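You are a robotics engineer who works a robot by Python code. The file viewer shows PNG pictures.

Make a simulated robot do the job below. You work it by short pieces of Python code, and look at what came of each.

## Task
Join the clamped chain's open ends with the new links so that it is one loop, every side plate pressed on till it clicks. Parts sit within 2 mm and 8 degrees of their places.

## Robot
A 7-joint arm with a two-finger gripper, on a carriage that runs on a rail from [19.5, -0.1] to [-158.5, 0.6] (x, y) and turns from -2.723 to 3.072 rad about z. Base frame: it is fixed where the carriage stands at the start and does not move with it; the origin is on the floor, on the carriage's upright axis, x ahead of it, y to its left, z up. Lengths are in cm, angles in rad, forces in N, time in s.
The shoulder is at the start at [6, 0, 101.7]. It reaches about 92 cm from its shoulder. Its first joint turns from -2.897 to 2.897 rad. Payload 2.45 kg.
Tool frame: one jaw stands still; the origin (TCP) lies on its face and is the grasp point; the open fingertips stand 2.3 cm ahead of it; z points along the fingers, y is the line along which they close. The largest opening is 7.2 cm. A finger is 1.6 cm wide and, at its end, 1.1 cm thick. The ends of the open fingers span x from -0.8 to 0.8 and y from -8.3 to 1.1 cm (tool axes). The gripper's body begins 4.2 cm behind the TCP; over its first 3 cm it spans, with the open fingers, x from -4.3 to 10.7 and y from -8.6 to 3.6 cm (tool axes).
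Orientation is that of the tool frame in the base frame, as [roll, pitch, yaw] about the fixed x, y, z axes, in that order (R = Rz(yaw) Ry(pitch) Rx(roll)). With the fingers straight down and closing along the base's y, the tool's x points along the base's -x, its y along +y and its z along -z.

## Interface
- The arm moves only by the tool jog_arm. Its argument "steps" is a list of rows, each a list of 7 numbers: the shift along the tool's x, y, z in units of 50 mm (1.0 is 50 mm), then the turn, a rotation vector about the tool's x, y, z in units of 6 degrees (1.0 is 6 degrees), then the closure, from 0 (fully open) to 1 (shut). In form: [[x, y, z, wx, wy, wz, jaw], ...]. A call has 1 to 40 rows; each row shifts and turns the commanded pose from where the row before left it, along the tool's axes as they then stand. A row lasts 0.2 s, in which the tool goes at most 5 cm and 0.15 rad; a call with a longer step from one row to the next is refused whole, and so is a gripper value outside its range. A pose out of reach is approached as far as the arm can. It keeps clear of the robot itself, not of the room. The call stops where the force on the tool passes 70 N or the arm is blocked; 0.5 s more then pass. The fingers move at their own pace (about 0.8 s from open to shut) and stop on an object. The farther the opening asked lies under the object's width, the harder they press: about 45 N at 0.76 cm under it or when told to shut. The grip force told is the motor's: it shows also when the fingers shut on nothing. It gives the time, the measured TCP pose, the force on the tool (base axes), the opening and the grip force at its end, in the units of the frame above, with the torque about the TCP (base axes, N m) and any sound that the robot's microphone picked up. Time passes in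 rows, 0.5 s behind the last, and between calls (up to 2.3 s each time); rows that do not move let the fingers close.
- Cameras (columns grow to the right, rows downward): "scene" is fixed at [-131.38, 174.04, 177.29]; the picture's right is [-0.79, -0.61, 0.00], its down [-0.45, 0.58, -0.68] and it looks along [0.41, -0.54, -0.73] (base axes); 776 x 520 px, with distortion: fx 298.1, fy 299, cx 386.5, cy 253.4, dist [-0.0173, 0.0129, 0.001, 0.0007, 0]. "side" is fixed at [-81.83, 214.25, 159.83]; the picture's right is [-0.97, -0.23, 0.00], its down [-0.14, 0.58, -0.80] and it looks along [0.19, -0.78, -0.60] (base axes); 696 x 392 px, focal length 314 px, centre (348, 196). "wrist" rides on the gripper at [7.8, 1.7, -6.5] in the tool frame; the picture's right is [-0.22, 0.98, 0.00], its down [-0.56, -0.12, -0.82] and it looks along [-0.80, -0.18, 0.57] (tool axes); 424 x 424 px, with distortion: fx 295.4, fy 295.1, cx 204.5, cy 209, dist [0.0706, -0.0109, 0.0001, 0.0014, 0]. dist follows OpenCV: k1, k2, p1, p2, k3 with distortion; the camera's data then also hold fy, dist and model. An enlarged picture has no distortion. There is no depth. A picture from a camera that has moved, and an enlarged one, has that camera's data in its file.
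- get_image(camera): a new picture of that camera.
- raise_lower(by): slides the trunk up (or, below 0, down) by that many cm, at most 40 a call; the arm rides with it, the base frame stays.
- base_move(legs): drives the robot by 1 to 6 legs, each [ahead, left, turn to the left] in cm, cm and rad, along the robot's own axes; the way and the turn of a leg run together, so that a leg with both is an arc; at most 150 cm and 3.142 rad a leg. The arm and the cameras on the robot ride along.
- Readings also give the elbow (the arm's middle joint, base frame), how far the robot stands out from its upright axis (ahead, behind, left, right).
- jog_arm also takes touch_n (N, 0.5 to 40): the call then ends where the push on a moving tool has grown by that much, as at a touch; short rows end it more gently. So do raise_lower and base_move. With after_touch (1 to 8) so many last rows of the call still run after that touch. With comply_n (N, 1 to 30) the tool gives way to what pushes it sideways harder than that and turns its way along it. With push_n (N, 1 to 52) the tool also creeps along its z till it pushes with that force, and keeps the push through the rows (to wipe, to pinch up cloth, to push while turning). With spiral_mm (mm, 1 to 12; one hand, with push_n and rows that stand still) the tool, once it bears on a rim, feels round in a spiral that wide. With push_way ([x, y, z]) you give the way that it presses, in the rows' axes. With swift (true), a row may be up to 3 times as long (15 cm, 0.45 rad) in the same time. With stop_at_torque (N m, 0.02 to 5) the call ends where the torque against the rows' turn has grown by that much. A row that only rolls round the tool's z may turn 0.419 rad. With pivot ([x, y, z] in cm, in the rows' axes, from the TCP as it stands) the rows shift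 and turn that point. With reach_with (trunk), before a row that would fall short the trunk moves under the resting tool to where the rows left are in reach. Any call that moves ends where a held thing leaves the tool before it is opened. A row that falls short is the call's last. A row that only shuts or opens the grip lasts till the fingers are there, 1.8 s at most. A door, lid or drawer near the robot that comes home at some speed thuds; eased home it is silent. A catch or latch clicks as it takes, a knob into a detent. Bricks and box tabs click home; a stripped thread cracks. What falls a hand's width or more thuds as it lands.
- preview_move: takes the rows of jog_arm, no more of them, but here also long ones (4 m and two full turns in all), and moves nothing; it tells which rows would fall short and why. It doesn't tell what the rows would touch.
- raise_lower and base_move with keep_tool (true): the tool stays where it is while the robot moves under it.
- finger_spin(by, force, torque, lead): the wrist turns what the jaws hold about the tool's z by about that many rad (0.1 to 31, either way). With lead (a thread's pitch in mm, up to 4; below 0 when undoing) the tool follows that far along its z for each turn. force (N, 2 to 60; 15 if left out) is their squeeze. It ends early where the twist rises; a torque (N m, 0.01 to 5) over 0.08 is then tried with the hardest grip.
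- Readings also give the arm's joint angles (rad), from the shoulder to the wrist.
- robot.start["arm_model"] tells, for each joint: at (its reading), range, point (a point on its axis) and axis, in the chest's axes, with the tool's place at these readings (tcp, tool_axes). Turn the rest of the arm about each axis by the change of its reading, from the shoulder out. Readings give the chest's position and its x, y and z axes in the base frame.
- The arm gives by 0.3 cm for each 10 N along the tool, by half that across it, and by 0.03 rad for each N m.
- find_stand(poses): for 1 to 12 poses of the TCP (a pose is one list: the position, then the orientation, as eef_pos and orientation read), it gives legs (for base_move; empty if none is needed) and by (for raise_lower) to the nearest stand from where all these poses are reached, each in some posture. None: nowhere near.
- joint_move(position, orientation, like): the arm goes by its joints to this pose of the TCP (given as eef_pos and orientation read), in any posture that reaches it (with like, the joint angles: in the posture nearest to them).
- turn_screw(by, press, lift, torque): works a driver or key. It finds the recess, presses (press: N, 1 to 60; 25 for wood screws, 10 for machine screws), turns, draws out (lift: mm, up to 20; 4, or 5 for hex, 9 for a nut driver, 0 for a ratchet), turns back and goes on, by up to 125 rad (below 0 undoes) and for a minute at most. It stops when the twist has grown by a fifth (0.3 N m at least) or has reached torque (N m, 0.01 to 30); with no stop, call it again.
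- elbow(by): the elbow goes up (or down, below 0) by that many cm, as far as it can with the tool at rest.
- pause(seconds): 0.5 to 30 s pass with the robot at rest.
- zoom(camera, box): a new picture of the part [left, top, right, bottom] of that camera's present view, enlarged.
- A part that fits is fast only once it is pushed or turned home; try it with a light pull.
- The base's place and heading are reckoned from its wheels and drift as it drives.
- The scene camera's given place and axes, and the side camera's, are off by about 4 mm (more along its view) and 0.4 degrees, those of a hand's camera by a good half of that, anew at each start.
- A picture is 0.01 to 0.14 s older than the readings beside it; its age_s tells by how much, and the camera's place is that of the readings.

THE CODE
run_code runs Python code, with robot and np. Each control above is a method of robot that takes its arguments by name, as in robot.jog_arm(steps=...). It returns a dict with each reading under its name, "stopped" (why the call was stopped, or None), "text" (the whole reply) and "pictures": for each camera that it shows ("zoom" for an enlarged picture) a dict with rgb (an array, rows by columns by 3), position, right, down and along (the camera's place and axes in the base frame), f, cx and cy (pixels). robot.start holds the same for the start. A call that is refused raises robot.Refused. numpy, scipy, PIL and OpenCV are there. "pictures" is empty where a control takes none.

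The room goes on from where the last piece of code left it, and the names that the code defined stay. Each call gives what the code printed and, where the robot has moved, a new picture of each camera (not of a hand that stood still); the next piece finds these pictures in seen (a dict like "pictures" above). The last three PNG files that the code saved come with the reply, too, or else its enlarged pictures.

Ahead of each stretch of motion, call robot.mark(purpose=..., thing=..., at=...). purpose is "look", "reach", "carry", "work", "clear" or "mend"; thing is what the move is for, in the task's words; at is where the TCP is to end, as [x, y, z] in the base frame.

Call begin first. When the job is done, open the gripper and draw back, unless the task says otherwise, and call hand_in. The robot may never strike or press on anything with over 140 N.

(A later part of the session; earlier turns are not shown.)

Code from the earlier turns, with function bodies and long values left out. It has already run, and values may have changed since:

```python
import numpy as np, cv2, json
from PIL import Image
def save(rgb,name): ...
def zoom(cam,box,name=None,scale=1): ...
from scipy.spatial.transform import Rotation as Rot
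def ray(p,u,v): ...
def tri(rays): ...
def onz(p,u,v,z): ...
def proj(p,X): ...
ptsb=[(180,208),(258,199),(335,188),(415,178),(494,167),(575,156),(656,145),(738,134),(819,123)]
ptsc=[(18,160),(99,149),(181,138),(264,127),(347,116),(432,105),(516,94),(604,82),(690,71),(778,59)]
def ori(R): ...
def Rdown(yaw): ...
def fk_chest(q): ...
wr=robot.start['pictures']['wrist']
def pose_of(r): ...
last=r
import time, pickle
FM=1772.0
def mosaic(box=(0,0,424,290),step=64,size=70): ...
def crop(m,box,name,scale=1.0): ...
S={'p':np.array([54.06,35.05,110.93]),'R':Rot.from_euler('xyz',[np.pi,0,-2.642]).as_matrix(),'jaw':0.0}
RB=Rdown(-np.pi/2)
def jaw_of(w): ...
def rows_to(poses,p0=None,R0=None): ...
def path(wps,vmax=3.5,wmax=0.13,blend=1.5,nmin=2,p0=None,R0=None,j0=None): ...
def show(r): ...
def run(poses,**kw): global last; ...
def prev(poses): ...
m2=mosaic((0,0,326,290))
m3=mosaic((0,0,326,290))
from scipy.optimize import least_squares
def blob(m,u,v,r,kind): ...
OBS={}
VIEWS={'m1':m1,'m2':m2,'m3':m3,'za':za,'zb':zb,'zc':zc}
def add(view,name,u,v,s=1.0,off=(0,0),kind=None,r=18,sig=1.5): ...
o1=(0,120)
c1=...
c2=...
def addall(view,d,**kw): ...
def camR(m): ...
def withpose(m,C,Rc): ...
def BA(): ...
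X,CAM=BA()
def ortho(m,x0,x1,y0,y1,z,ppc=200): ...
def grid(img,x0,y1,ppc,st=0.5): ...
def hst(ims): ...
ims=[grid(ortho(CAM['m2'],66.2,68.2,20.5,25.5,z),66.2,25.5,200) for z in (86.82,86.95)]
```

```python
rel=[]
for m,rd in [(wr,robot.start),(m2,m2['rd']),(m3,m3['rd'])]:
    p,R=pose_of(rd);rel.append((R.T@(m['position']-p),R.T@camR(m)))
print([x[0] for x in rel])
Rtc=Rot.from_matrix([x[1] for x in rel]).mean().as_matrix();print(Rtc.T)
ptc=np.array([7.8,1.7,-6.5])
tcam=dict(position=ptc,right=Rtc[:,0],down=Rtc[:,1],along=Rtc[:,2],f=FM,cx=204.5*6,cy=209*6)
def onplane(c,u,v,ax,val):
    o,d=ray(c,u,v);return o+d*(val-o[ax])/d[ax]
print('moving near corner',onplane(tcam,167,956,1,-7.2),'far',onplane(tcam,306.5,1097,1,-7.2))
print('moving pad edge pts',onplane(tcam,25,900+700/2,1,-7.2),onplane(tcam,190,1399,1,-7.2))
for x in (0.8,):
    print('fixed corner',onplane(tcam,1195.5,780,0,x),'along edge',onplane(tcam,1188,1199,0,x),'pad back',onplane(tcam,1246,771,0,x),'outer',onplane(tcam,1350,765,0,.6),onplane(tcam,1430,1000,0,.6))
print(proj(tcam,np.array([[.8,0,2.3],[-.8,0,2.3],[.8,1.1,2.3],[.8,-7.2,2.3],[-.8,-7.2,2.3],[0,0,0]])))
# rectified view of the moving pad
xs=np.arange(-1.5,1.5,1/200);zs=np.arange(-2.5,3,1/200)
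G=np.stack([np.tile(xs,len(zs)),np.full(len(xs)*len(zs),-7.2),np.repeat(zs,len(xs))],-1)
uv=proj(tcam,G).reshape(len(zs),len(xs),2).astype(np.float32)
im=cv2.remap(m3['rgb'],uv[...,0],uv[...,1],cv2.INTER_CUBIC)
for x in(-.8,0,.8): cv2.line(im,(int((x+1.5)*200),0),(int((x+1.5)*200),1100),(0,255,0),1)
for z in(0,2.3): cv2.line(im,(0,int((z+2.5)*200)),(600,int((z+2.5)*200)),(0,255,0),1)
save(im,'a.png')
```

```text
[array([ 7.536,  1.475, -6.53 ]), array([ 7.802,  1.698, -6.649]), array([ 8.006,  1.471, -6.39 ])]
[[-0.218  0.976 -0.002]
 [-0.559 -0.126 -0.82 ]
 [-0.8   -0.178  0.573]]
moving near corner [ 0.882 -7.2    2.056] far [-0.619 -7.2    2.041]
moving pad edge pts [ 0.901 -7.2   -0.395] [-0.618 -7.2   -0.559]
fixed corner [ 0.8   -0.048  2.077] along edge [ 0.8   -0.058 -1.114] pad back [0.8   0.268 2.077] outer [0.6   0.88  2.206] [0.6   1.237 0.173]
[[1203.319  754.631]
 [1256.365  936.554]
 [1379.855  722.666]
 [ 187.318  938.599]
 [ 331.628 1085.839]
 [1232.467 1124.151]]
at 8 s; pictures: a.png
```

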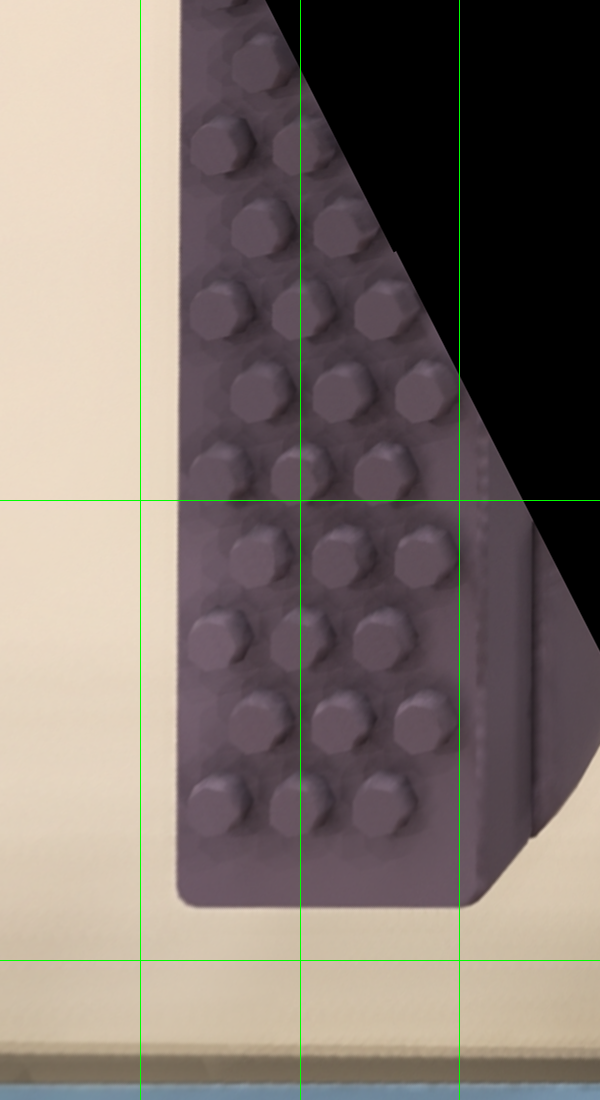

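```python
D=dict(ro=.52,wo=.445,t=.15,ri=.58,wi=.50,hi=.79,rp=.198,hp=1.14,rt=.13,ch=.07,rh=.21,rr=.396,bx=.33,by=.79,bh=1.4,rd=.13,hd=.12,dx=.305,gi=.56,go=.86,hr=.12)
HP=0.635
def outline(r,w):
    a=np.radians(np.arange(0,181,22.5));top=np.c_[r*np.cos(a),HP+r*np.sin(a)]
    ys=np.linspace(HP,-HP,7)[1:-1];ws=w+(r-w)*(1-np.cos(np.pi*ys/HP))/2
    half=np.r_[top,np.c_[-ws,ys]];return np.r_[half,-half]
def circ(r,cx=0,cy=0,n=16):
    a=np.arange(n)*2*np.pi/n;return np.c_[cx+r*np.cos(a),cy+r*np.sin(a)]
def rect(x0,x1,y0,y1): return np.array([[x1,y0],[x1,y1],[x0,y1],[x0,y0]],float)
def loop(P,z,mode,k=1):
    """edge samples: point, tangent, outward normal, mode (0 always, 1 only facing away, -1 only facing the camera)"""
    Q=np.roll(P,-1,0);f=(np.arange(k)+.5)/k
    p=(P[:,None]*(1-f)[None,:,None]+Q[:,None]*f[None,:,None]).reshape(-1,2);t=np.repeat(Q-P,k,0);t=t/np.linalg.norm(t,axis=1)[:,None];n=len(p)
    return np.c_[p,np.full(n,z),t,np.zeros(n),t[:,1],-t[:,0],np.zeros(n),np.full(n,mode)]
def vline(x,y,z0,z1,k):
    z=z0+(z1-z0)*(np.arange(k)+.5)/k;o=np.zeros((k,10));o[:,0]=x;o[:,1]=y;o[:,2]=z;o[:,5]=1;return o
def pin_edges(d,y,c,z0):
    a=np.arctan2(c[1]-y,c[0]);E=[loop(circ(d['rt'],0,y),d['hp'],0),loop(circ(d['rp'],0,y),d['hp']-d['ch'],1)]
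    for s in(1,-1): E.append(vline(d['rp']*np.cos(a+s*np.pi/2),y+d['rp']*np.sin(a+s*np.pi/2),z0,d['hp']-d['ch'],8))
    return E
def edges(ty,d,c):
    if ty=='pin':
        o=outline(d['ro'],d['wo']);E=[loop(o,d['t'],1,2),loop(o,0,-1,2)]+pin_edges(d,HP,c,d['t'])+pin_edges(d,-HP,c,d['t'])
    elif ty=='side':
        o=outline(d['ro'],d['wo']);E=[loop(o,d['t'],1,2),loop(o,0,-1,2)]+[loop(circ(d['rh'],0,y),d['t'],0) for y in(HP,-HP)]
    elif ty=='inner':
        o=outline(d['ri'],d['wi']);E=[loop(o,d['hi'],0,2),loop(o,0,-1,2),loop(o,d['hi']-d['t'],-1,1)]+[loop(circ(d['rh'],0,y),d['hi'],0) for y in(HP,-HP)]
    elif ty=='block':
        o=rect(-d['bx'],d['bx'],-d['by'],d['by']);E=[loop(o,d['bh'],0,6),loop(o,0,-1,4)]+[vline(x,y,0.1,d['bh']-.1,5) for x,y in o]
    elif ty=='guide':
        E=[]
        for i in range(-3,4):
            for s in(1,-1):
                o=circ(d['rd'],s*d['dx'],i*2.54,12);E+=[loop(o,d['hd'],1),loop(o,0,-1)]
        for s in(1,-1):
            o=rect(*sorted([s*d['gi'],s*d['go']]),-9.5,9.5);e=np.r_[loop(o,d['hr'],1,60),loop(o,0,-1,60)];E.append(e[np.abs(e[:,4])>.5])
    return np.vstack(E)
def prism(P,z0,z1):
    t=np.roll(P,-1,0)-P;n=np.c_[t[:,1],-t[:,0]];n/=np.linalg.norm(n,axis=1)[:,None]
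    return np.r_[np.c_[n,np.zeros(len(n))],[[0,0,1],[0,0,-1]]],np.r_[(n*P).sum(1),z1,-z0]
def plate_solids(r,w,z0,z1): return [prism(circ(r,0,HP),z0,z1),prism(circ(r,0,-HP),z0,z1),prism(rect(-w,w,-HP,HP),z0,z1)]
def solids(ty,d):
    if ty=='pin': return plate_solids(d['ro'],d['wo'],0,d['t'])+[prism(circ(d['rp'],0,y),0,d['hp']-d['ch']) for y in(HP,-HP)]+[prism(circ(d['rt'],0,y),0,d['hp']) for y in(HP,-HP)]
    if ty=='side': return plate_solids(d['ro'],d['wo'],0,d['t'])
    if ty=='inner': return plate_solids(d['ri'],d['wi'],0,d['t'])+plate_solids(d['ri'],d['wi'],d['hi']-d['t'],d['hi'])+[prism(circ(d['rr'],0,y),0,d['hi']) for y in(HP,-HP)]
    if ty=='block': return [prism(rect(-d['bx'],d['bx'],-d['by'],d['by']),0,d['bh'])]
    return []
def Rz(a): return Rot.from_euler('z',a).as_matrix()
def Rx(a): return Rot.from_euler('x',a).as_matrix()
def Ry(a): return Rot.from_euler('y',a).as_matrix()
OBJ={}
def setobj(n,ty,p,yaw=0.0,R=None): OBJ[n]=dict(ty=ty,p=np.array(p,float),R=Rz(yaw) if R is None else R)
ZB=85.81;ZW=86.82;GY=-0.0031
def from_ab(n,ty,a,b,z): 
    a=np.array(a)[:2];b=np.array(b)[:2];setobj(n,ty,[*((a+b)/2),z],np.arctan2(-(b-a)[0],(b-a)[1]))
setobj('G','guide',[67.185,29.625,ZW],GY)
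setobj('Bd','none',[88.42,29.55,ZB],GY)
def on(n,x,y,z=0): return OBJ[n]['p']+OBJ[n]['R']@np.array([x,y,z])
BLK={}
for row,x,nn in(('a',-1,6),('b',0,7),('c',1,8)):
    for i in range(nn): BLK[f'{row}{i+1}']=(x,i-(nn-1)/2);setobj(f'{row}{i+1}','block',on('Bd',x*4.72,(i-(nn-1)/2)*4.7),GY)
setobj('EA','pin',on('G',0,-8.89),GY);setobj('EB','pin',on('G',0,8.89),GY)
setobj('IA','inner',on('G',0,-10.16,.16),GY);setobj('IB','inner',on('G',0,10.16,.16),GY)
setobj('SA','side',on('G',0,-11.43,.95),GY);setobj('SB','side',on('G',0,11.43,.95),GY)
for n in('P1','P4','P5','P6'): from_ab(n,'pin',X[n+'a'],X[n+'b'],ZB)
from_ab('P2','pin',X['P2a'],X['P2b'],ZB+1.4)
for n in('I2','I3','I6'): from_ab(n,'inner',X[n+'a'],X[n+'b'],ZB)
from_ab('I4','inner',X['I4a'],X['I4b'],ZB+1.4)
for n in('S2','S3','S5','S7'): from_ab(n,'side',X[n+'a'],X[n+'b'],ZB+1.4)
def oz(v,n,z): return onz(CAM[v],*OBS[(v,n)][:2],z)
from_ab('I1','inner',oz('m3','I1a',ZB+.79),oz('m3','I1b',ZB+.79),ZB)
from_ab('I5','inner',oz('m2','I5a',ZB+.79),oz('m2','I5b',ZB+.79),ZB)
b=oz('m2','I7b',ZB+.79);from_ab('I7','inner',b-[0,1.27,0],b,ZB)
for n in('S1','S4','S6'): from_ab(n,'side',oz('m3',n+'a',ZB+.15),oz('m3',n+'b',ZB+.15),ZB)
from_ab('S8','side',oz('m2','S8a',ZB+1.55),oz('m2','S8b',ZB+1.55),ZB+1.4)
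# P3 lies on its side
pa=onz(CAM['m3'],1318/.9,1027/.9,ZB+.2);pb=onz(CAM['m3'],1318/.9,1080/.9,ZB+.2);print(pa,pb)
R3=Rz(np.arctan2(-(pb-pa)[0],(pb-pa)[1]))@Ry(np.radians(109));setobj('P3','pin',(pa+pb)/2-R3@[0,0,1.14],R=R3)
# fingers, in the frame given by the nominal camera mount
FX0,FX1,FZ,FY=-0.66,0.92,2.07,-0.04
def tool_of(c):
    R=camR(c)@Rtc.T;return c['position']-R@ptc,R
def finger_solids(w): return [prism(rect(FX0-.03,FX1+.05,FY-.04,FY+1.3),-5,FZ+.04),prism(rect(FX0-.03,FX1+.05,FY-w-1.3,FY-w+.04),-5,FZ+.04),prism(rect(-4,4,-8.6,3.6),-9,-4.0)]
def blocked(C,P,sol,R,p,eps=0.012):
    c=R.T@(C-p);q=(P-p)@R;dv=q-c;out=np.zeros(len(P),bool)
    for N,dd in sol:
        num=(dd-eps)-N@c;den=dv@N.T
        with np.errstate(divide='ignore',invalid='ignore'): t=num/den
        t0=np.where(den<0,t,-np.inf).max(1);t1=np.where(den>0,t,np.inf).min(1)
        out|=(t0<t1)&(t0<1)&(t1>0)
    return out
def visible_edges(c,names,w,objs=None,d=None):
    objs=objs or OBJ;d=d or D;C=c['position'];out={};H,W=c['rgb'].shape[:2];pt,Rt=tool_of(c);fs=finger_solids(w)
    for n in names:
        o=objs[n];cl=o['R'].T@(C-o['p']);E=edges(o['ty'],d,cl)
        fac=((cl-E[:,:3])*E[:,6:9]).sum(1)/np.linalg.norm(cl-E[:,:3],axis=1)
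        ok=(E[:,9]==0)|(E[:,9]*fac<-0.02)
        if cl[2]<0 and o['ty']=='pin': ok=(E[:,9]==0)&(E[:,5]==1)|(E[:,2]<1e-6)
        P=E[:,:3]@o['R'].T+o['p'];ok&=(P-C)@c['along']>2
        uv=proj(c,P);ok&=(uv[:,0]>30)&(uv[:,0]<W-30)&(uv[:,1]>30)&(uv[:,1]<H-30)
        ii=np.where(ok)[0]
        if len(ii):
            u=uv[ii].astype(int);g=np.ones(len(ii),bool)
            for du,dv in((-14,-14),(14,-14),(-14,14),(14,14)): g&=c['rgb'][u[:,1]+dv,u[:,0]+du].max(1)>0
            ii=ii[g]
        if len(ii): ii=ii[~blocked(C,P[ii],fs,Rt,pt,0)]
        for k,q in objs.items():
            if not len(ii): break
            if q['ty'] in('guide','none'): continue
            dv=P[ii]-C;dist=np.linalg.norm(np.cross(dv,q['p']-C),axis=1)/np.linalg.norm(dv,axis=1)
            if dist.min()>2.0: continue
            ii=ii[~blocked(C,P[ii],solids(q['ty'],d),q['R'],q['p'],0.012 if k==n else -0.01)]
        if len(ii): out[n]=(ii,cl)
    return out
def edge_uv(c,o,ii,cl,d=None,normals=False):
    E=edges(o['ty'],d or D,cl)[ii];P=E[:,:3]@o['R'].T+o['p'];uv=proj(c,P)
    if not normals: return uv
    t=proj(c,P+0.01*E[:,3:6]@o['R'].T)-uv;t/=np.linalg.norm(t,axis=1)[:,None]+1e-9
    return uv,np.c_[t[:,1],-t[:,0]]
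def overlay(c,names,w,box=None,name='a.png',scale=1.0,objs=None,extra=None):
    objs=objs or OBJ;V=visible_edges(c,names,w,objs);H,W=c['rgb'].shape[:2]
    if box is None:
        nz=np.argwhere(c['rgb'][::8,::8].max(2)>0)*8;box=(nz[:,1].min(),nz[:,0].min(),nz[:,1].max(),nz[:,0].max())
    l,t,r_,b=[int(v) for v in box];l=max(l,0);t=max(t,0);im=cv2.resize(c['rgb'][t:b,l:r_],None,fx=scale,fy=scale,interpolation=cv2.INTER_CUBIC if scale>1 else cv2.INTER_AREA)
    def dot(u,v,col): cv2.circle(im,(int(((u-l+.5)*scale-.5)*16),int(((v-t+.5)*scale-.5)*16)),20,col,-1,cv2.LINE_AA,4)
    for n,(ii,cl) in V.items():
        for u,v in edge_uv(c,objs[n],ii,cl): dot(u,v,(0,200,255) if objs[n]['ty']!='block' else (0,90,255))
    if extra is not None:
        for u,v in proj(c,extra): dot(u,v,(0,255,0))
    if name: save(im,name)
    return im
ALL=[n for n in OBJ if OBJ[n]['ty']!='none']
t0=time.time();overlay(CAM['m3'],ALL,7.2,scale=.9);print(time.time()-t0)
overlay(CAM['m2'],ALL,7.2,scale=.9,name='b.png');
```

```text
[86.352 26.12  86.01 ] [86.504 27.454 86.01 ]
2.6498589515686035
at 8 s; pictures: a.png, b.png
```

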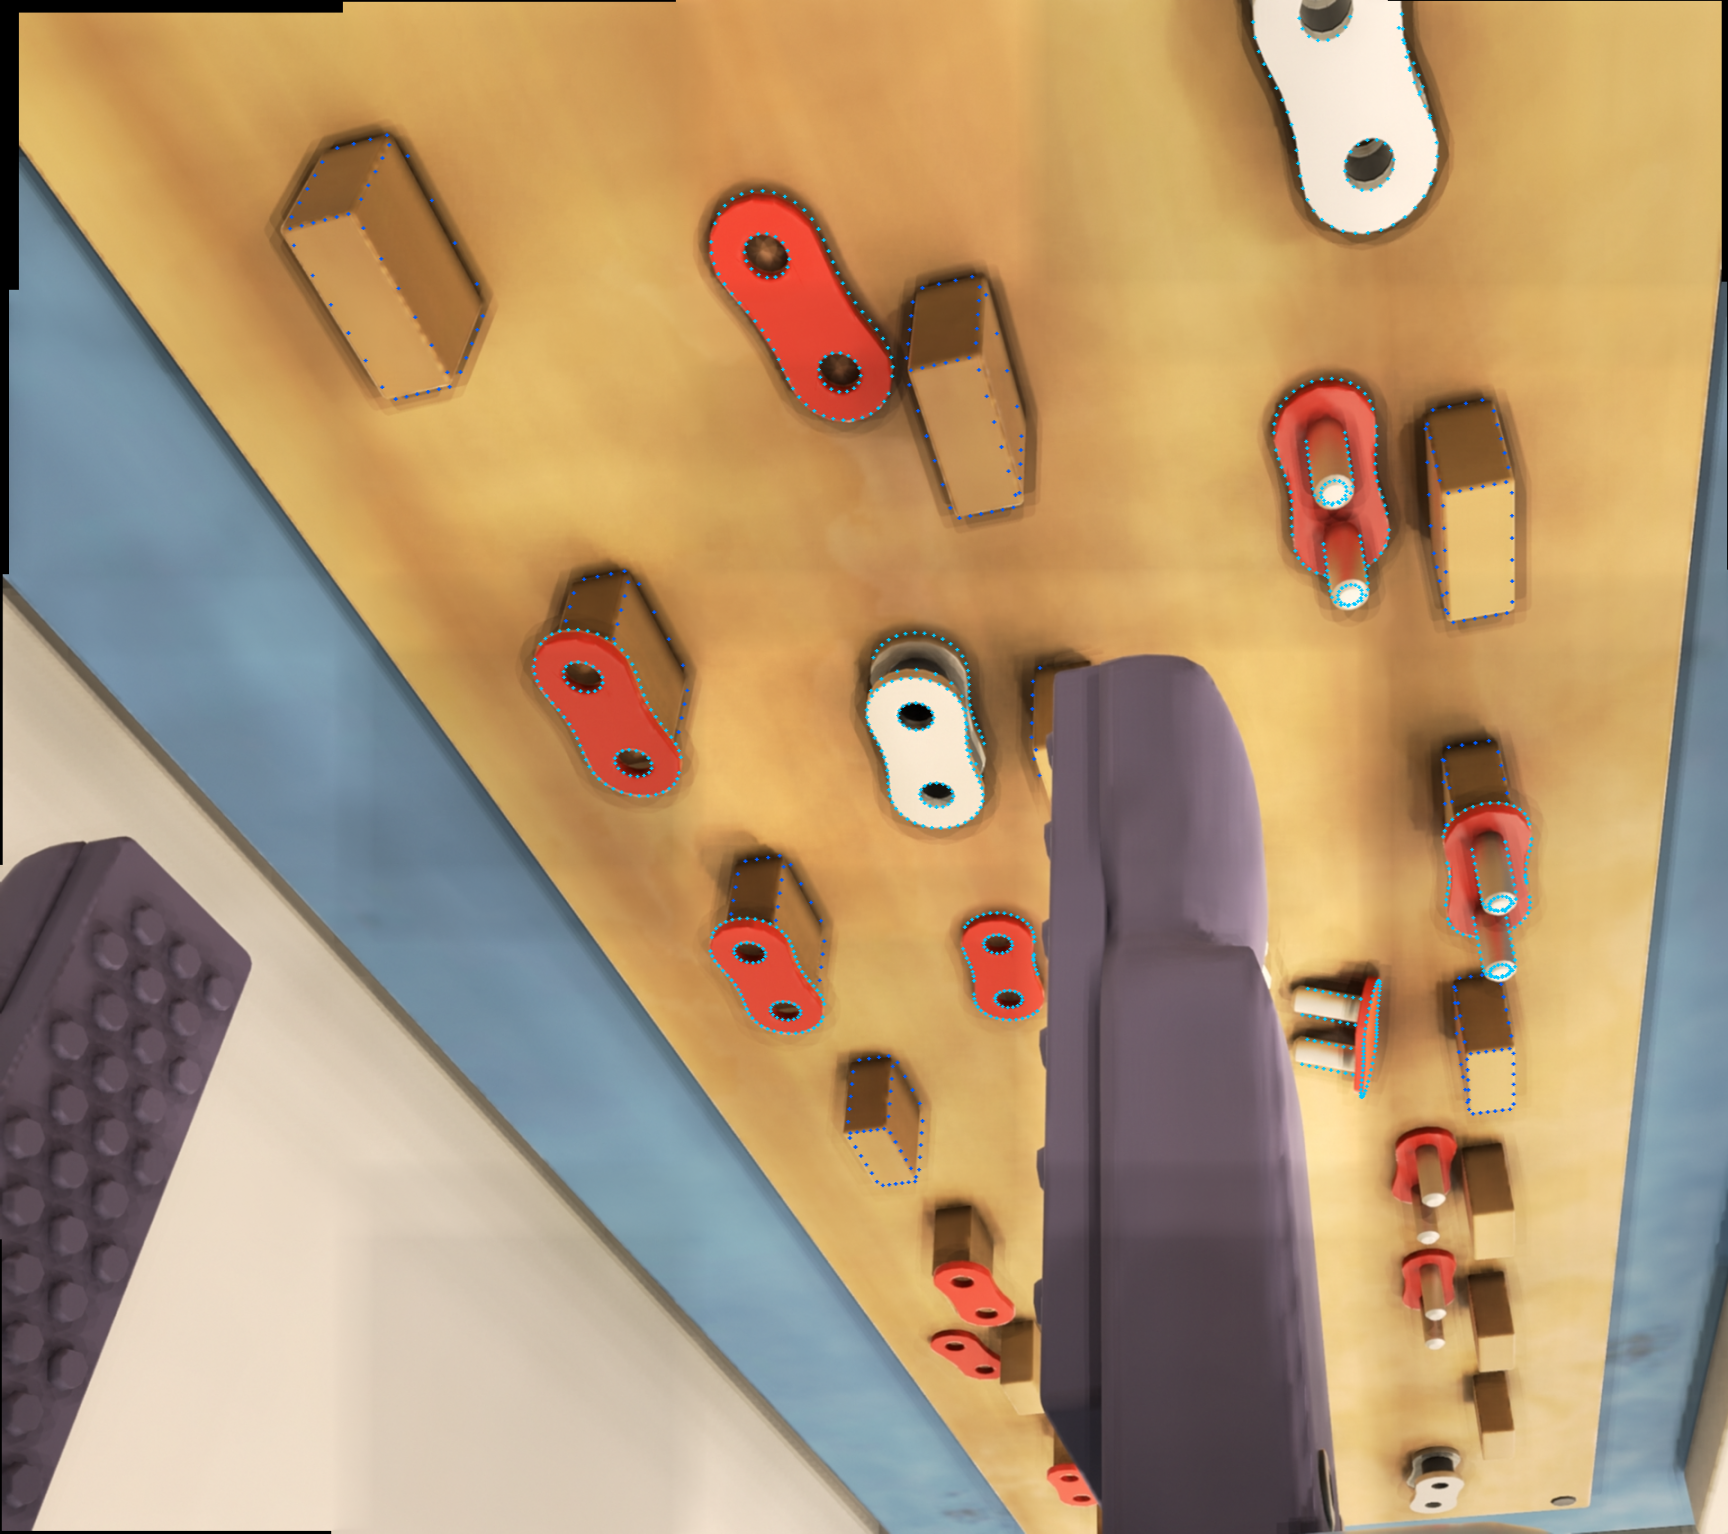

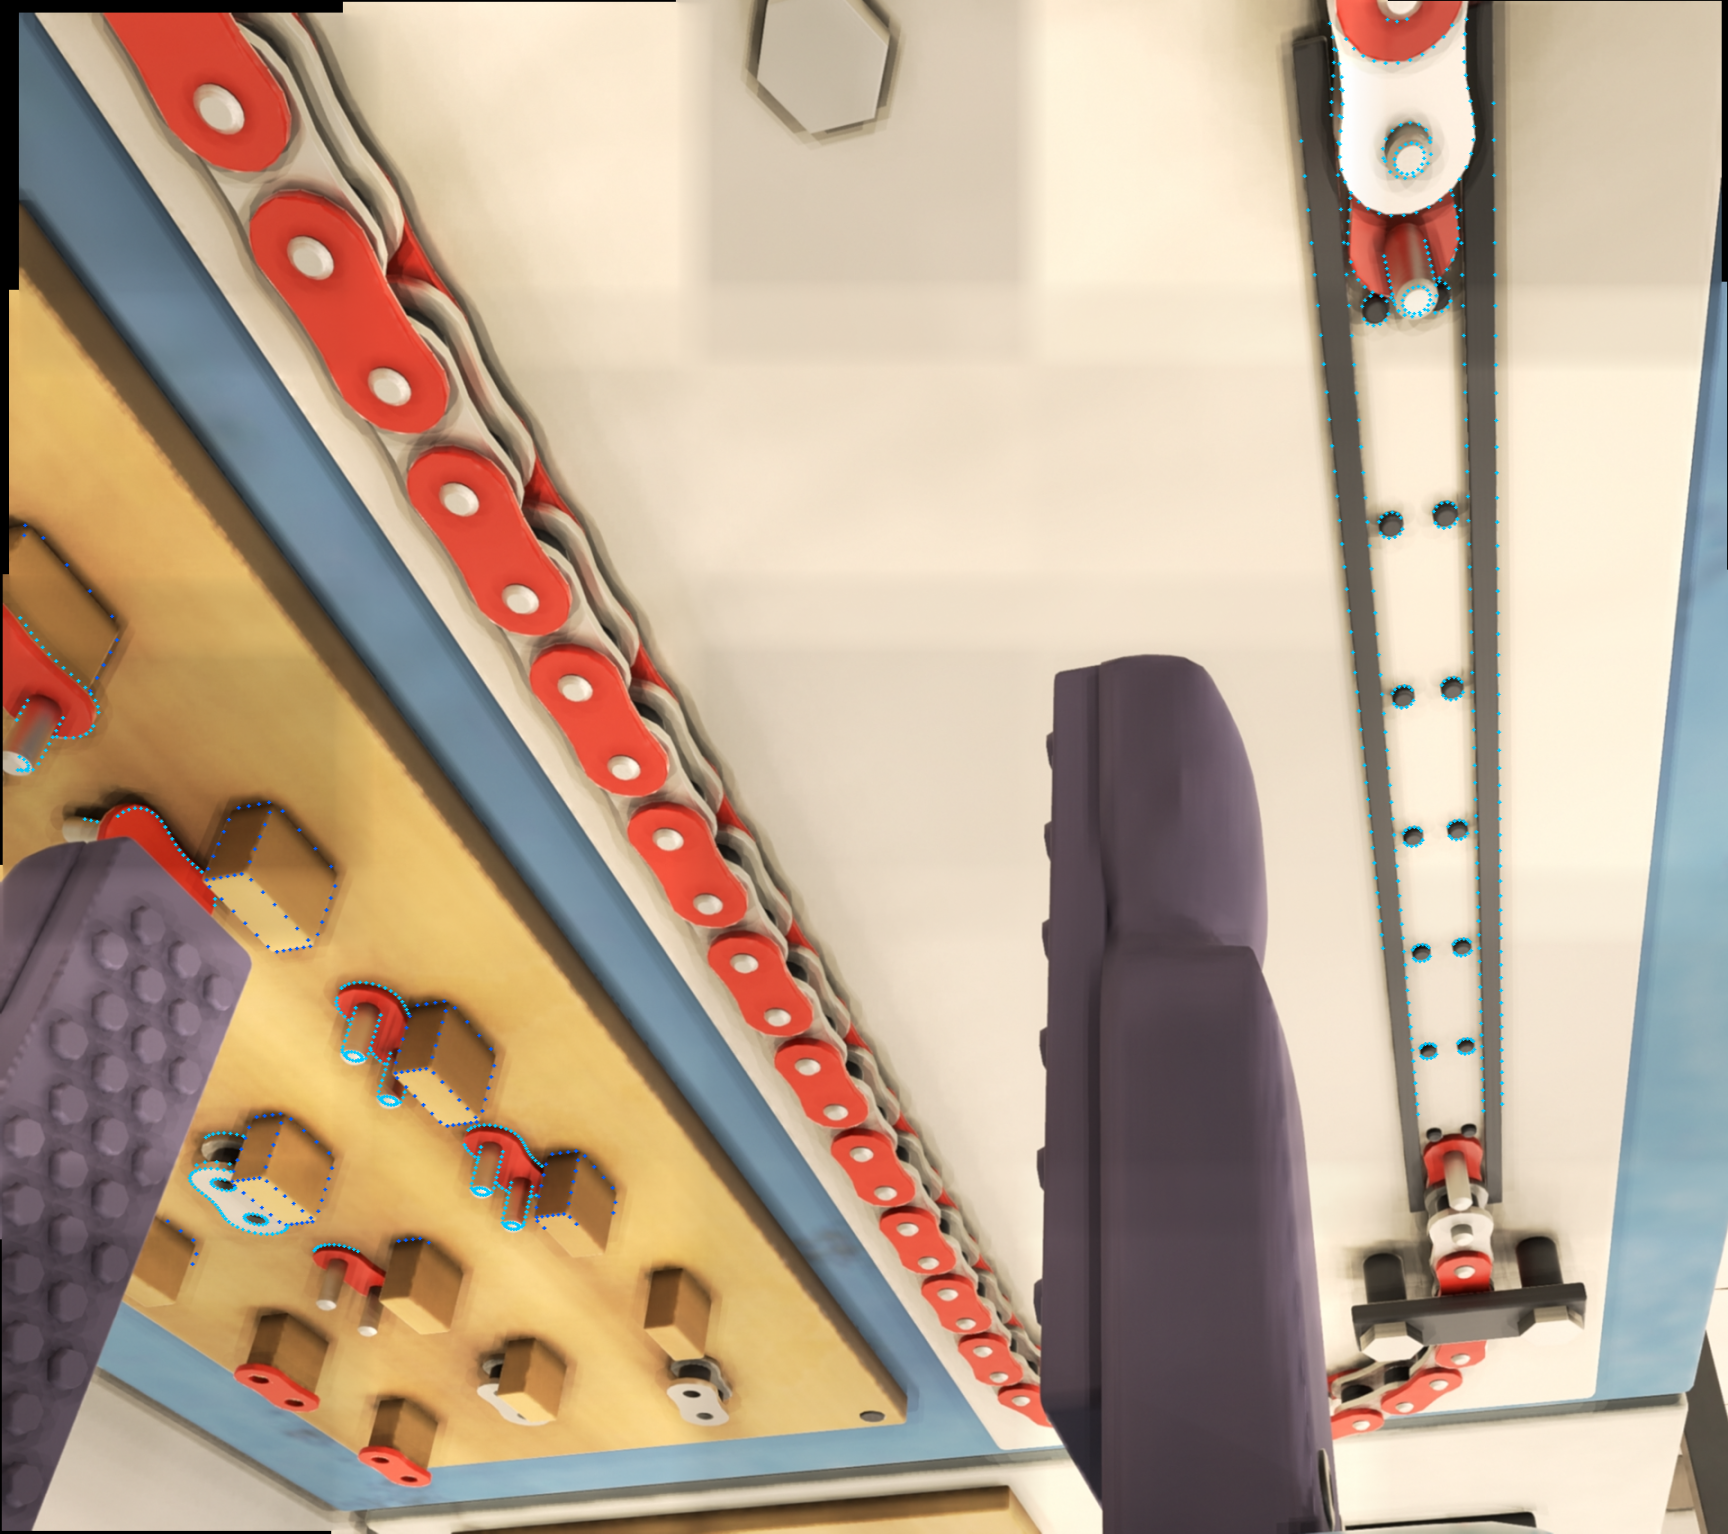

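```python
def finger_solids(w): return [prism(rect(FX0-.03,FX1+.05,FY-.04,FY+1.3),-5,FZ+.04),prism(rect(FX0-.03,FX1+.05,FY-w-1.3,FY-w+.04),-5,FZ+.04),prism(rect(-2.4,2.4,-8.6,3.6),-9,-4.3)]
GC={}
def grads(c):
    k=id(c['rgb'])
    if k not in GC:
        if len(GC)>5: GC.pop(next(iter(GC)))
        g=cv2.GaussianBlur(np.sqrt(c['rgb'].astype(np.float32)+10)*16,(0,0),1.0);GC[k]=(c['rgb'],g)
    return GC[k][1]
def search(c,uv,nr,rad):
    g=grads(c);s=np.arange(-rad-1,rad+1.01,0.5);tg=np.c_[-nr[:,1],nr[:,0]];prof=0
    for o in(-1.5,0,1.5):
        q=(uv[:,None]+s[None,:,None]*nr[:,None]+o*tg[:,None]).astype(np.float32)
        prof=prof+cv2.remap(g,q[...,0],q[...,1],cv2.INTER_LINEAR)/3
    dg=np.linalg.norm(prof[:,4:]-prof[:,:-4],axis=2)/2;ss=s[2:-2]
    pk=np.zeros_like(dg);pk[:,1:-1]=np.where((dg[:,1:-1]>=dg[:,:-2])&(dg[:,1:-1]>dg[:,2:]),dg[:,1:-1],0)
    k=np.argmax(pk*np.exp(-0.5*(ss/(0.9*rad))**2),1).clip(1,len(ss)-2);i=np.arange(len(uv))
    a,b,cc=dg[i,k-1],dg[i,k],dg[i,k+1];off=ss[k]+0.5*np.clip(0.5*(a-cc)/(a-2*b+cc-1e-9),-1,1)
    return uv+off[:,None]*nr,np.clip((pk[i,k]-1.5)/8,0,1)
def fit(build,x0,sig,views,names,rads=(8,5,3,3),prior=None,verbose=True):
    """build(x)->(cams,objs,dims); views: {name:opening}"""
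    x=np.array(x0,float);sig=np.array(sig,float);xp=x.copy() if prior is None else np.array(prior,float)
    for it,rad in enumerate(rads):
        cams,objs,d=build(x);M=[]
        for v,w in views.items():
            for n,(ii,cl) in visible_edges(cams[v],names,w,objs,d).items():
                uv,nr=edge_uv(cams[v],objs[n],ii,cl,d,True);tg,wt=search(cams[v],uv,nr,rad);M.append((v,n,ii,cl,tg,nr,wt,edges(objs[n]['ty'],d,cl)[ii,:3]))
        d0=d
        def res(x):
            cams,objs,d=build(x);out=[];same=(d==d0)
            for v,n,ii,cl,tg,nr,wt,L in M:
                uv=proj(cams[v],L@objs[n]['R'].T+objs[n]['p']) if same else edge_uv(cams[v],objs[n],ii,cl,d)
                out.append(((uv-tg)*nr).sum(1))
            return np.concatenate(out)
        wt=np.concatenate([m[6] for m in M]);r0=res(x);h=np.minimum(sig*0.05,1e-4)
        J=np.stack([(res(x+np.eye(len(x))[i]*h[i])-r0)/h[i] for i in range(len(x))],1);dx=np.zeros(len(x))
        for k in range(8):
            e=r0+J@dx;W=wt/(1+(e/max(0.9,rad/4))**2)/1.5**2/3
            Hs=J.T@(J*W[:,None])+np.diag(1/sig**2);dx=-np.linalg.solve(Hs,J.T@(W*r0)+(x-xp)/sig**2)
        x=x+dx
    e=res(x);info=dict(sd=np.sqrt(np.diag(np.linalg.inv(Hs))),n=int((wt>.3).sum()),med=float(np.median(np.abs(e[wt>.3]))),inl=float(np.mean((np.abs(e)<1.5)&(wt>.1))))
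    k=0;info['per']={}
    for m in M:
        ee=e[k:k+len(m[2])];k+=len(m[2]);info['per'][(m[0],m[1])]=(len(ee),round(float(np.mean((np.abs(ee)<1.5)&(m[6]>.1))),2))
    if verbose: print('fit: n',info['n'],'median px',round(info['med'],2),'inliers',round(info['inl'],2))
    return x,info
def movecam(c,d): return withpose(c,c['position']+d[:3],Rot.from_rotvec(d[3:6]).as_matrix()@camR(c))
LOOSE=[f'P{i}' for i in range(1,7)]+[f'I{i}' for i in range(1,8)]+[f'S{i}' for i in range(1,9)]
DK=list(D);O0={n:dict(o) for n,o in OBJ.items()};D0=dict(D);VV=['m1','m2','m3'];C0=dict(CAM)
def build_all(x):
    k=0;cams={}
    for v in VV: cams[v]=movecam(C0[v],x[k:k+6]);k+=6
    d={n:D0[n]+x[k+i] for i,n in enumerate(DK)};k+=len(DK);objs={}
    g=x[k:k+4];k+=4;b=x[k:k+6];k+=6;e=x[k:k+2];k+=2
    G=dict(ty='guide',p=O0['G']['p']+g[:3],R=Rz(GY+g[3]));objs['G']=G
    for n,ty,y,z in(('EA','pin',-8.89,0),('EB','pin',8.89,0),('IA','inner',-10.16,.16+e[0]),('IB','inner',10.16,.16+e[0]),('SA','side',-11.43,.93+e[1]),('SB','side',11.43,.93+e[1])):
        objs[n]=dict(ty=ty,p=G['p']+G['R']@[0,y,z],R=G['R'])
    B=dict(ty='none',p=O0['Bd']['p']+b[:3],R=Rz(GY+b[3]));objs['Bd']=B
    for n,(i,j) in BLK.items(): objs[n]=dict(ty='block',p=B['p']+B['R']@[i*(4.72+b[4]),j*(4.7+b[5]),0],R=B['R'])
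    for n in LOOSE:
        o=O0[n];q=x[k:k+3];k+=3;p=o['p']+[q[0],q[1],b[2]+((d['bh']-1.4) if o['p'][2]>ZB+1.2 else 0)];R=Rz(q[2])@o['R']
        if n=='P3': p=p+[0,0,x[-2]];R=R@Ry(x[-1])
        objs[n]=dict(ty=o['ty'],p=p,R=R)
    return cams,objs,d
sig=[.04]*3+[.001]*3;sig=sig*3+[.05]*len(DK)+[.1,.1,.1,.01]+[.1,.1,.1,.01,.03,.03]+[.05,.05]+[.15,.15,.1]*len(LOOSE)+[.1,.1]
t0=time.time();xa,info=fit(build_all,np.zeros(len(sig)),sig,{v:7.2 for v in VV},ALL,rads=(10,7,5,3,3));print(time.time()-t0)
cams,objs,d=build_all(xa);print({k:round(float(v),3) for k,v in d.items()});print(xa[:18].reshape(3,6));k=18+len(DK);print(xa[k:k+12])
def yaw_of(o): return float(np.arctan2(-o['R'][0,1],o['R'][1,1]))
for n in ['G','Bd','IA','SA']+LOOSE: print(n,objs[n]['p'],round(np.degrees(yaw_of(objs[n])),1),[info['per'].get((v,n)) for v in VV])
print(np.degrees(xa[-1])+109)
```

```text
fit: n 6226 median px 0.35 inliers 0.88
16.036975860595703
{'ro': 0.51, 'wo': 0.443, 't': 0.15, 'ri': 0.583, 'wi': 0.501, 'hi': 0.781, 'rp': 0.193, 'hp': 1.144, 'rt': 0.2, 'ch': -0.013, 'rh': 0.205, 'rr': 0.396, 'bx': 0.347, 'by': 0.79, 'bh': 1.395, 'rd': 0.132, 'hd': 0.098, 'dx': 0.3, 'gi': 0.567, 'go': 0.855, 'hr': 0.095}
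[[ 0.023 -0.013  0.002  0.001  0.    -0.   ]
 [-0.014  0.012 -0.026  0.001 -0.    -0.   ]
 [ 0.002 -0.011  0.022 -0.     0.     0.   ]]
[-0.003  0.005  0.008 -0.001  0.008 -0.006  0.008 -0.     0.027  0.002 -0.01   0.035]
G [67.182 29.63  86.828] -0.2 [(395, 0.99), (378, 0.98), None]
Bd [88.428 29.544 85.818] -0.2 [None, None, None]
IA [67.144 19.47  86.978] -0.2 [(74, 0.92), (45, 0.84), None]
SA [67.139 18.2   87.794] -0.2 [(43, 0.93), (14, 0.93), None]
P1 [84.981 17.58  85.818] 2.3 [(50, 0.9), None, (128, 0.93)]
P2 [83.664 22.514 87.213] -0.3 [(129, 0.94), (44, 0.59), (125, 0.94)]
P3 [85.318 26.878 86.366] -5.8 [(39, 0.97), (27, 0.96), (86, 0.98)]
P4 [84.718 31.508 85.818] -6.6 [(80, 0.94), (102, 0.89), (125, 0.94)]
P5 [84.827 35.774 85.818] -3.2 [(96, 0.99), (114, 0.93), (118, 0.95)]
P6 [90.175 39.118 85.818] 6.5 [(103, 0.9), (111, 0.93), None]
I1 [84.525 13.473 85.818] 11.3 [(53, 0.96), None, (74, 0.88)]
I2 [90.117 19.731 85.818] -5.7 [(71, 0.94), None, (127, 0.86)]
I3 [87.238 24.2   85.818] 5.3 [(130, 0.93), None, None]
I4 [88.405 29.548 87.213] -0.1 [(130, 0.95), None, None]
I5 [89.85  34.995 85.818] -10.9 [(85, 0.89), (76, 0.96), None]
I6 [85.167 45.645 85.818] -10.0 [None, (121, 0.88), (2, 1.0)]
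I7 [89.448 44.66  85.818] -3.7 [None, (48, 0.92), None]
S1 [89.791 14.601 85.818] 12.5 [None, None, (88, 0.86)]
S2 [93.16  17.778 87.213] -0.2 [(42, 0.95), None, (86, 0.91)]
S3 [93.17  22.484 87.213] -0.2 [(86, 0.94), None, (88, 0.98)]
S4 [90.492 24.615 85.818] -7.1 [(54, 0.94), None, (77, 1.0)]
S5 [92.945 31.824 87.213] 4.4 [(88, 0.93), None, (88, 0.89)]
S6 [94.571 36.989 85.818] 14.3 [(27, 0.85), None, (77, 0.95)]
S7 [93.238 41.28  87.213] -0.5 [(86, 0.95), (88, 1.0), None]
S8 [93.249 45.977 87.213] -0.5 [None, (88, 1.0), None]
108.04107603873393
at 8 s; pictures: none, as the robot has not moved
```

```python
CAM.update(cams);OBJ.update(objs);D.update({k:float(v) for k,v in d.items()});D.update(rt=.13,ch=.065,rp=.196,hp=1.15)
ZB=float(OBJ['Bd']['p'][2]);ZW=float(OBJ['G']['p'][2]);GY=yaw_of(OBJ['G'])
def pin_edges(d,y,c,z0):
    a=np.arctan2(c[1]-y,c[0]);el=np.arctan2(c[2]-d['hp'],np.hypot(c[0],c[1]-y))
    an=np.arange(16)*2*np.pi/16;away=-np.cos(an-a)*np.cos(el)>np.sin(el)
    e1=loop(circ(d['rt'],0,y),d['hp'],1);e2=loop(circ(d['rp'],0,y),d['hp']-d['ch'],1);E=[np.where(away[:,None],e1,e2)]
    for s in(1,-1): E.append(vline(d['rp']*np.cos(a+s*np.pi/2),y+d['rp']*np.sin(a+s*np.pi/2),z0,d['hp']-d['ch'],8))
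    return E
def coarse(c,names,w,objs=None,rng=0.45,move='cam'):
    objs=objs or OBJ;V=visible_edges(c,names,w,objs);P=[];N=[]
    for n,(ii,cl) in V.items():
        o=objs[n];P.append(edges(o['ty'],D,cl)[ii,:3]@o['R'].T+o['p']);N.append(edge_uv(c,o,ii,cl,None,True)[1])
    P=np.vstack(P);N=np.vstack(N);st=max(1,len(P)//700);P=P[::st];N=N[::st]
    g=cv2.GaussianBlur(grads(c),(0,0),1.8);gx=cv2.Sobel(g,cv2.CV_32F,1,0)/8;gy=cv2.Sobel(g,cv2.CV_32F,0,1)/8
    A,B,Cc=(gx*gx).sum(2),(gx*gy).sum(2),(gy*gy).sum(2);Rc=camR(c);Q=(P-c['position'])@Rc;best=[]
    gs=np.arange(-rng,rng+1e-6,0.025);H,W=A.shape
    for dz in np.linspace(-rng,rng,5)*.7:
        for dy in gs:
            z=Q[:,2]-dz;u=(c['f']*(Q[None,:,0]-gs[:,None])/z+c['cx']).round().astype(int).clip(0,W-1);v=(c['f']*(Q[:,1]-dy)/z+c['cy']).round().astype(int).clip(0,H-1)[None]+0*u
            m=np.sqrt(np.maximum(A[v,u]*N[:,0]**2+2*B[v,u]*N[:,0]*N[:,1]+Cc[v,u]*N[:,1]**2,0));s=np.minimum(m,8).mean(1);k=s.argmax();best.append((s[k],gs[k],dy,dz))
    b=max(best);return Rc@np.array(b[1:]),b[0]
def near(c,dist=16,skip=()):
    out=[]
    for n,o in OBJ.items():
        if o['ty']=='none' or n in skip: continue
        if np.linalg.norm(o['p']-c['position'])<dist+(8 if n=='G' else 0): out.append(n)
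    return out
HELD={'n':None};LOC=[];BIAS={'p':np.zeros(3)}
def locate(box=(100,20,300,220),skip=(),dist=20,m=None):
    m=m or mosaic(box);w=last['gripper_width'];skip=tuple(skip)+((HELD['n'],) if HELD['n'] else ())
    c=dict(m);pr,Rr=pose_of(last)
    c=withpose(m,m['position'],camR(m)@Rot.from_rotvec([0,-.002,-.003]).as_matrix());objs={n:o for n,o in OBJ.items() if n!=HELD['n']}
    if HELD['n']: objs[HELD['n']]=held_world(c)
    names=near(c,dist,skip);dv,sc_=coarse(c,names,w,objs);c1=movecam(c,np.r_[dv,0,0,0])
    def b(x):
        cc=movecam(c1,x);o=dict(objs)
        if HELD['n']: o[HELD['n']]=held_world(cc)
        return {'v':cc},o,D
    x,info=fit(b,np.zeros(6),[.3]*3+[.003]*3,{'v':w},names,rads=(10,6,4,3));c2=movecam(c1,x);c2['w']=w
    p,R=tool_of(c2);LOC.append(dict(p=p,R=R,cmd=(S['p'].copy(),S['R'].copy()),rd=(pr,Rr),q=last['joint angles']))
    print(' T',p,'T-cmd',p-S['p'],'rot',Rot.from_matrix(R@S['R'].T).as_rotvec(),'T-read',p-pr,'sd',info['sd'][:3])
    return c2
def held_world(c):
    p,R=tool_of(c);return dict(ty=HELD['ty'],p=p+R@HELD['p'],R=R@HELD['R'])
def refit(c,n,sig=(.15,.15,.005,.002,.002,.1),rads=(14,8,5,3),docoarse=False):
    """refit one resting part in a located view"""
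    o0=dict(OBJ[n])
    def b(x):
        o=dict(OBJ);o[n]=dict(ty=o0['ty'],p=o0['p']+x[:3],R=Rot.from_rotvec(x[3:]).as_matrix()@o0['R'])
        if HELD['n'] and HELD['n']!=n: o[HELD['n']]=held_world(c)
        return {'v':c},o,D
    x,info=fit(b,np.zeros(6),sig,{'v':c['w']},[n],rads=rads);OBJ[n]=b(x)[1][n]
    print(' ',n,OBJ[n]['p'],'yaw',round(np.degrees(yaw_of(OBJ[n])),2),'up',OBJ[n]['R'][:,2],'moved',x[:3],'sd',info['sd'])
    return info
FXC=0.13
o=OBJ['P2'];Rg=Rz(yaw_of(o))@RB
pre=o['p']+[0,0,1.15+0.7]-Rg@np.array([0,-0.196-0.25,2.3]);print(pre)
pl=path([(pre+[0.5,-1.0,1.0],Rg,jaw_of(1.8)),(pre,Rg,jaw_of(1.5))],vmax=2.5);pl.append(pl[-1]);prev(pl)
robot.mark(purpose='reach',thing='pin link on its block',at=list(pre-[0,0,1.5]))
r=run(pl)
c=locate((100,20,300,220));overlay(c,near(c,22),c['w'],scale=1.2);
```

```text
[83.218 22.517 91.363]
every row is in reach
t 9.8 pos [83.12, 22.57, 91.48] ori [3.139, 0.001, -1.574] F [-0.7, -0.2, 0.1] M [-0.02, -0.03, 0.0] w 1.45 g 0.1 q [0.347, 0.881, 0.311, 1.328, -0.597, 1.145, -1.361] stop: None
   >> joints allow a turn about the tool's z of: [6.109, -1.92]
   err pos [-0.098  0.053  0.117] rot [0.001 0.003 0.003]
fit: n 227 median px 0.53 inliers 0.83
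 T [83.244 22.399 91.311] T-cmd [ 0.026 -0.118 -0.052] rot [ 0.    -0.     0.001] T-read [ 0.124 -0.171 -0.169] sd [0.019 0.018 0.032]
at 10 s; pictures: scene, wrist, side, a.png
```

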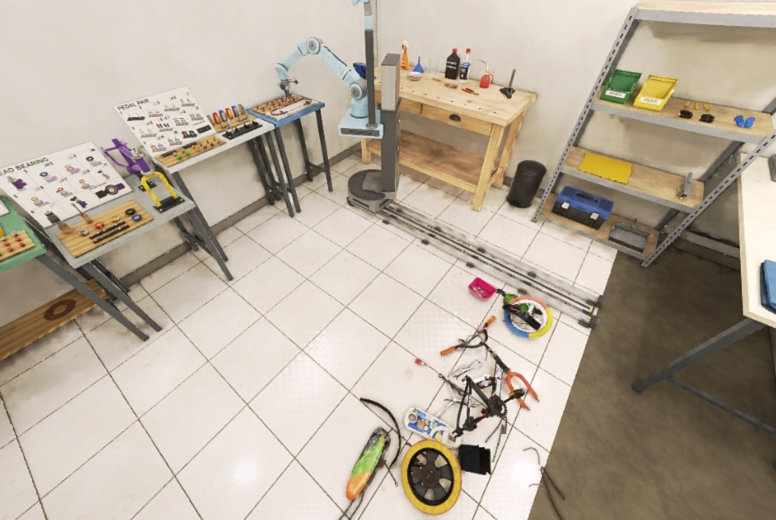

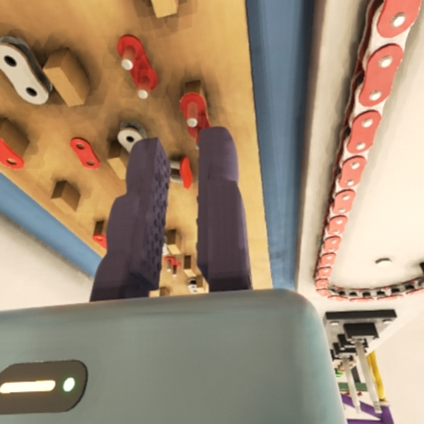

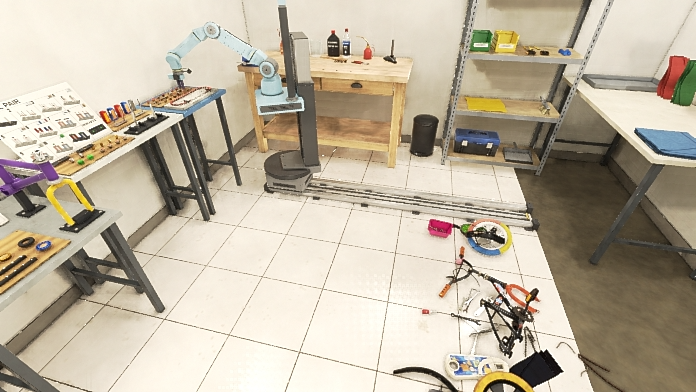

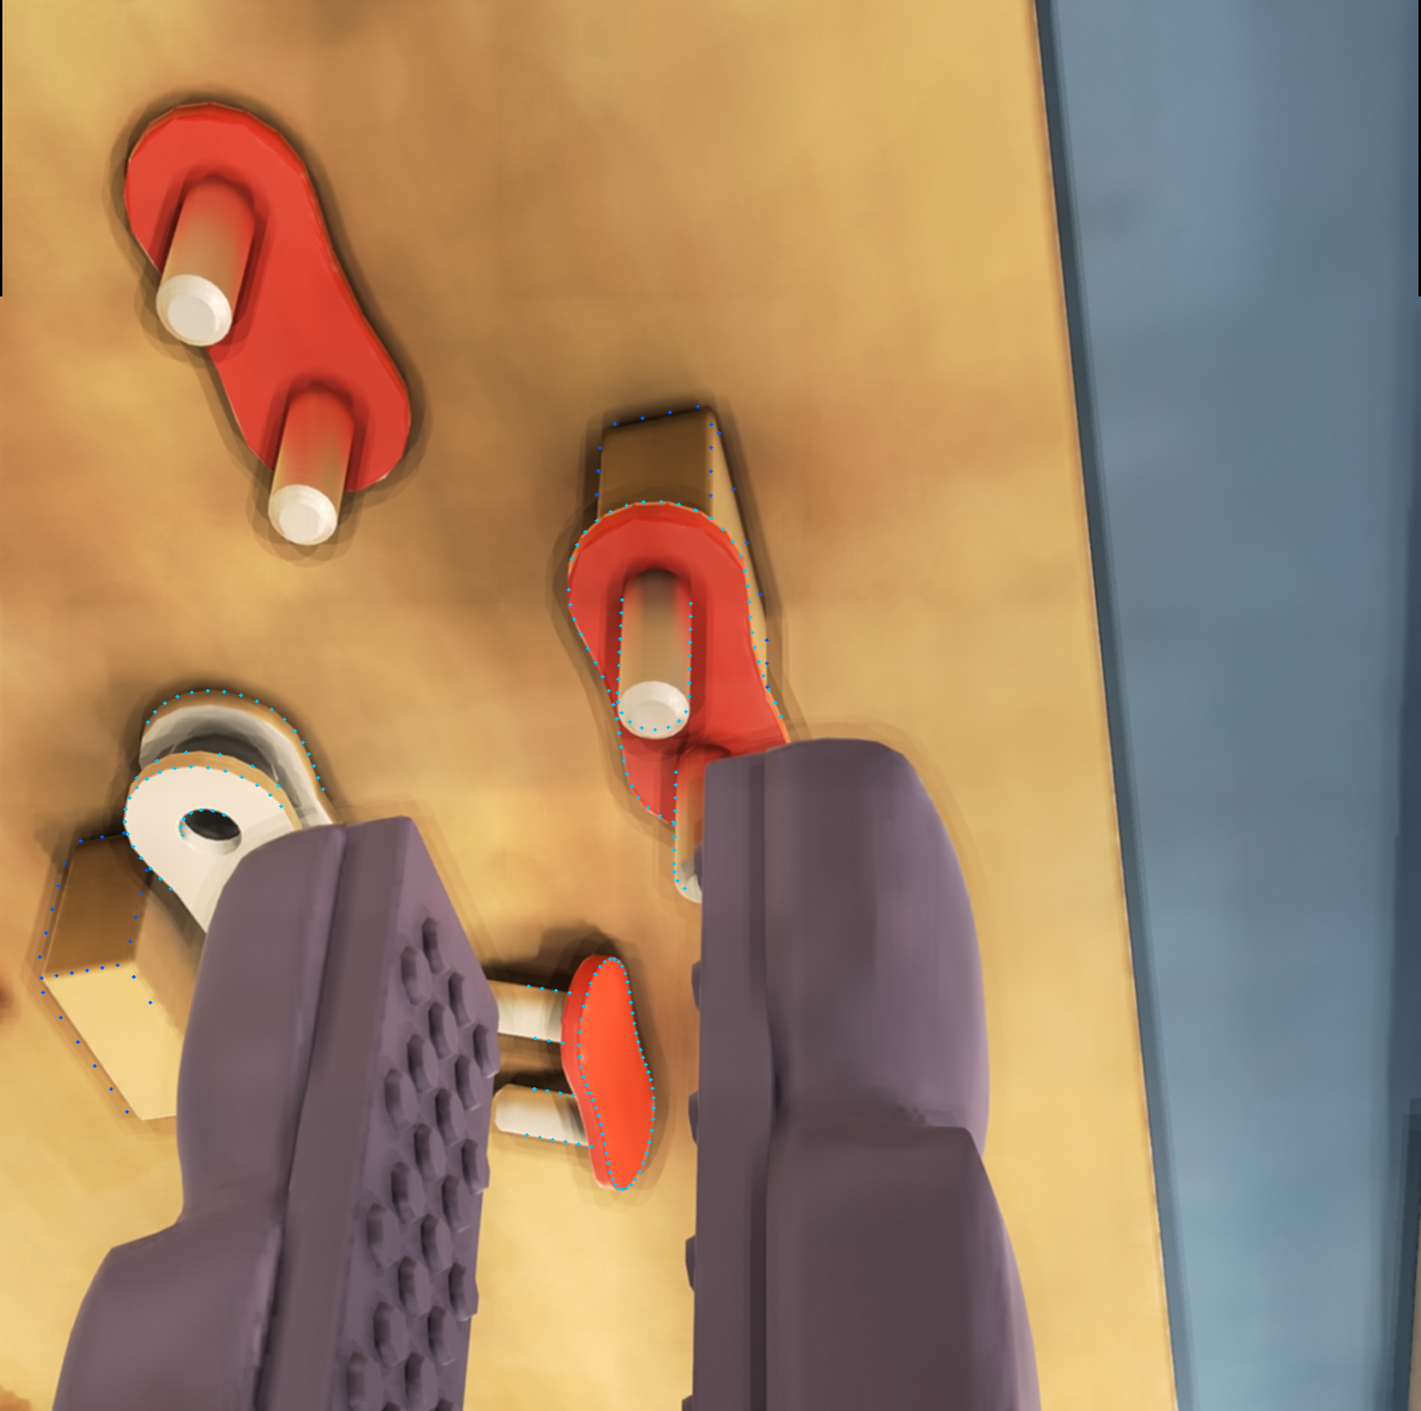

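```python
zd2=zoom('scene',[250,90,310,125],'a.png',1.6)
ze2=zoom('side',[142,84,202,114],'b.png',1.8)
mm=mosaic((0,0,326,290));cc=dict(c);cc['rgb']=mm['rgb']
overlay(cc,ALL,c['w'],scale=.8,name='c.png');
```

```text
at 10 s; pictures: a.png, b.png, c.png
```

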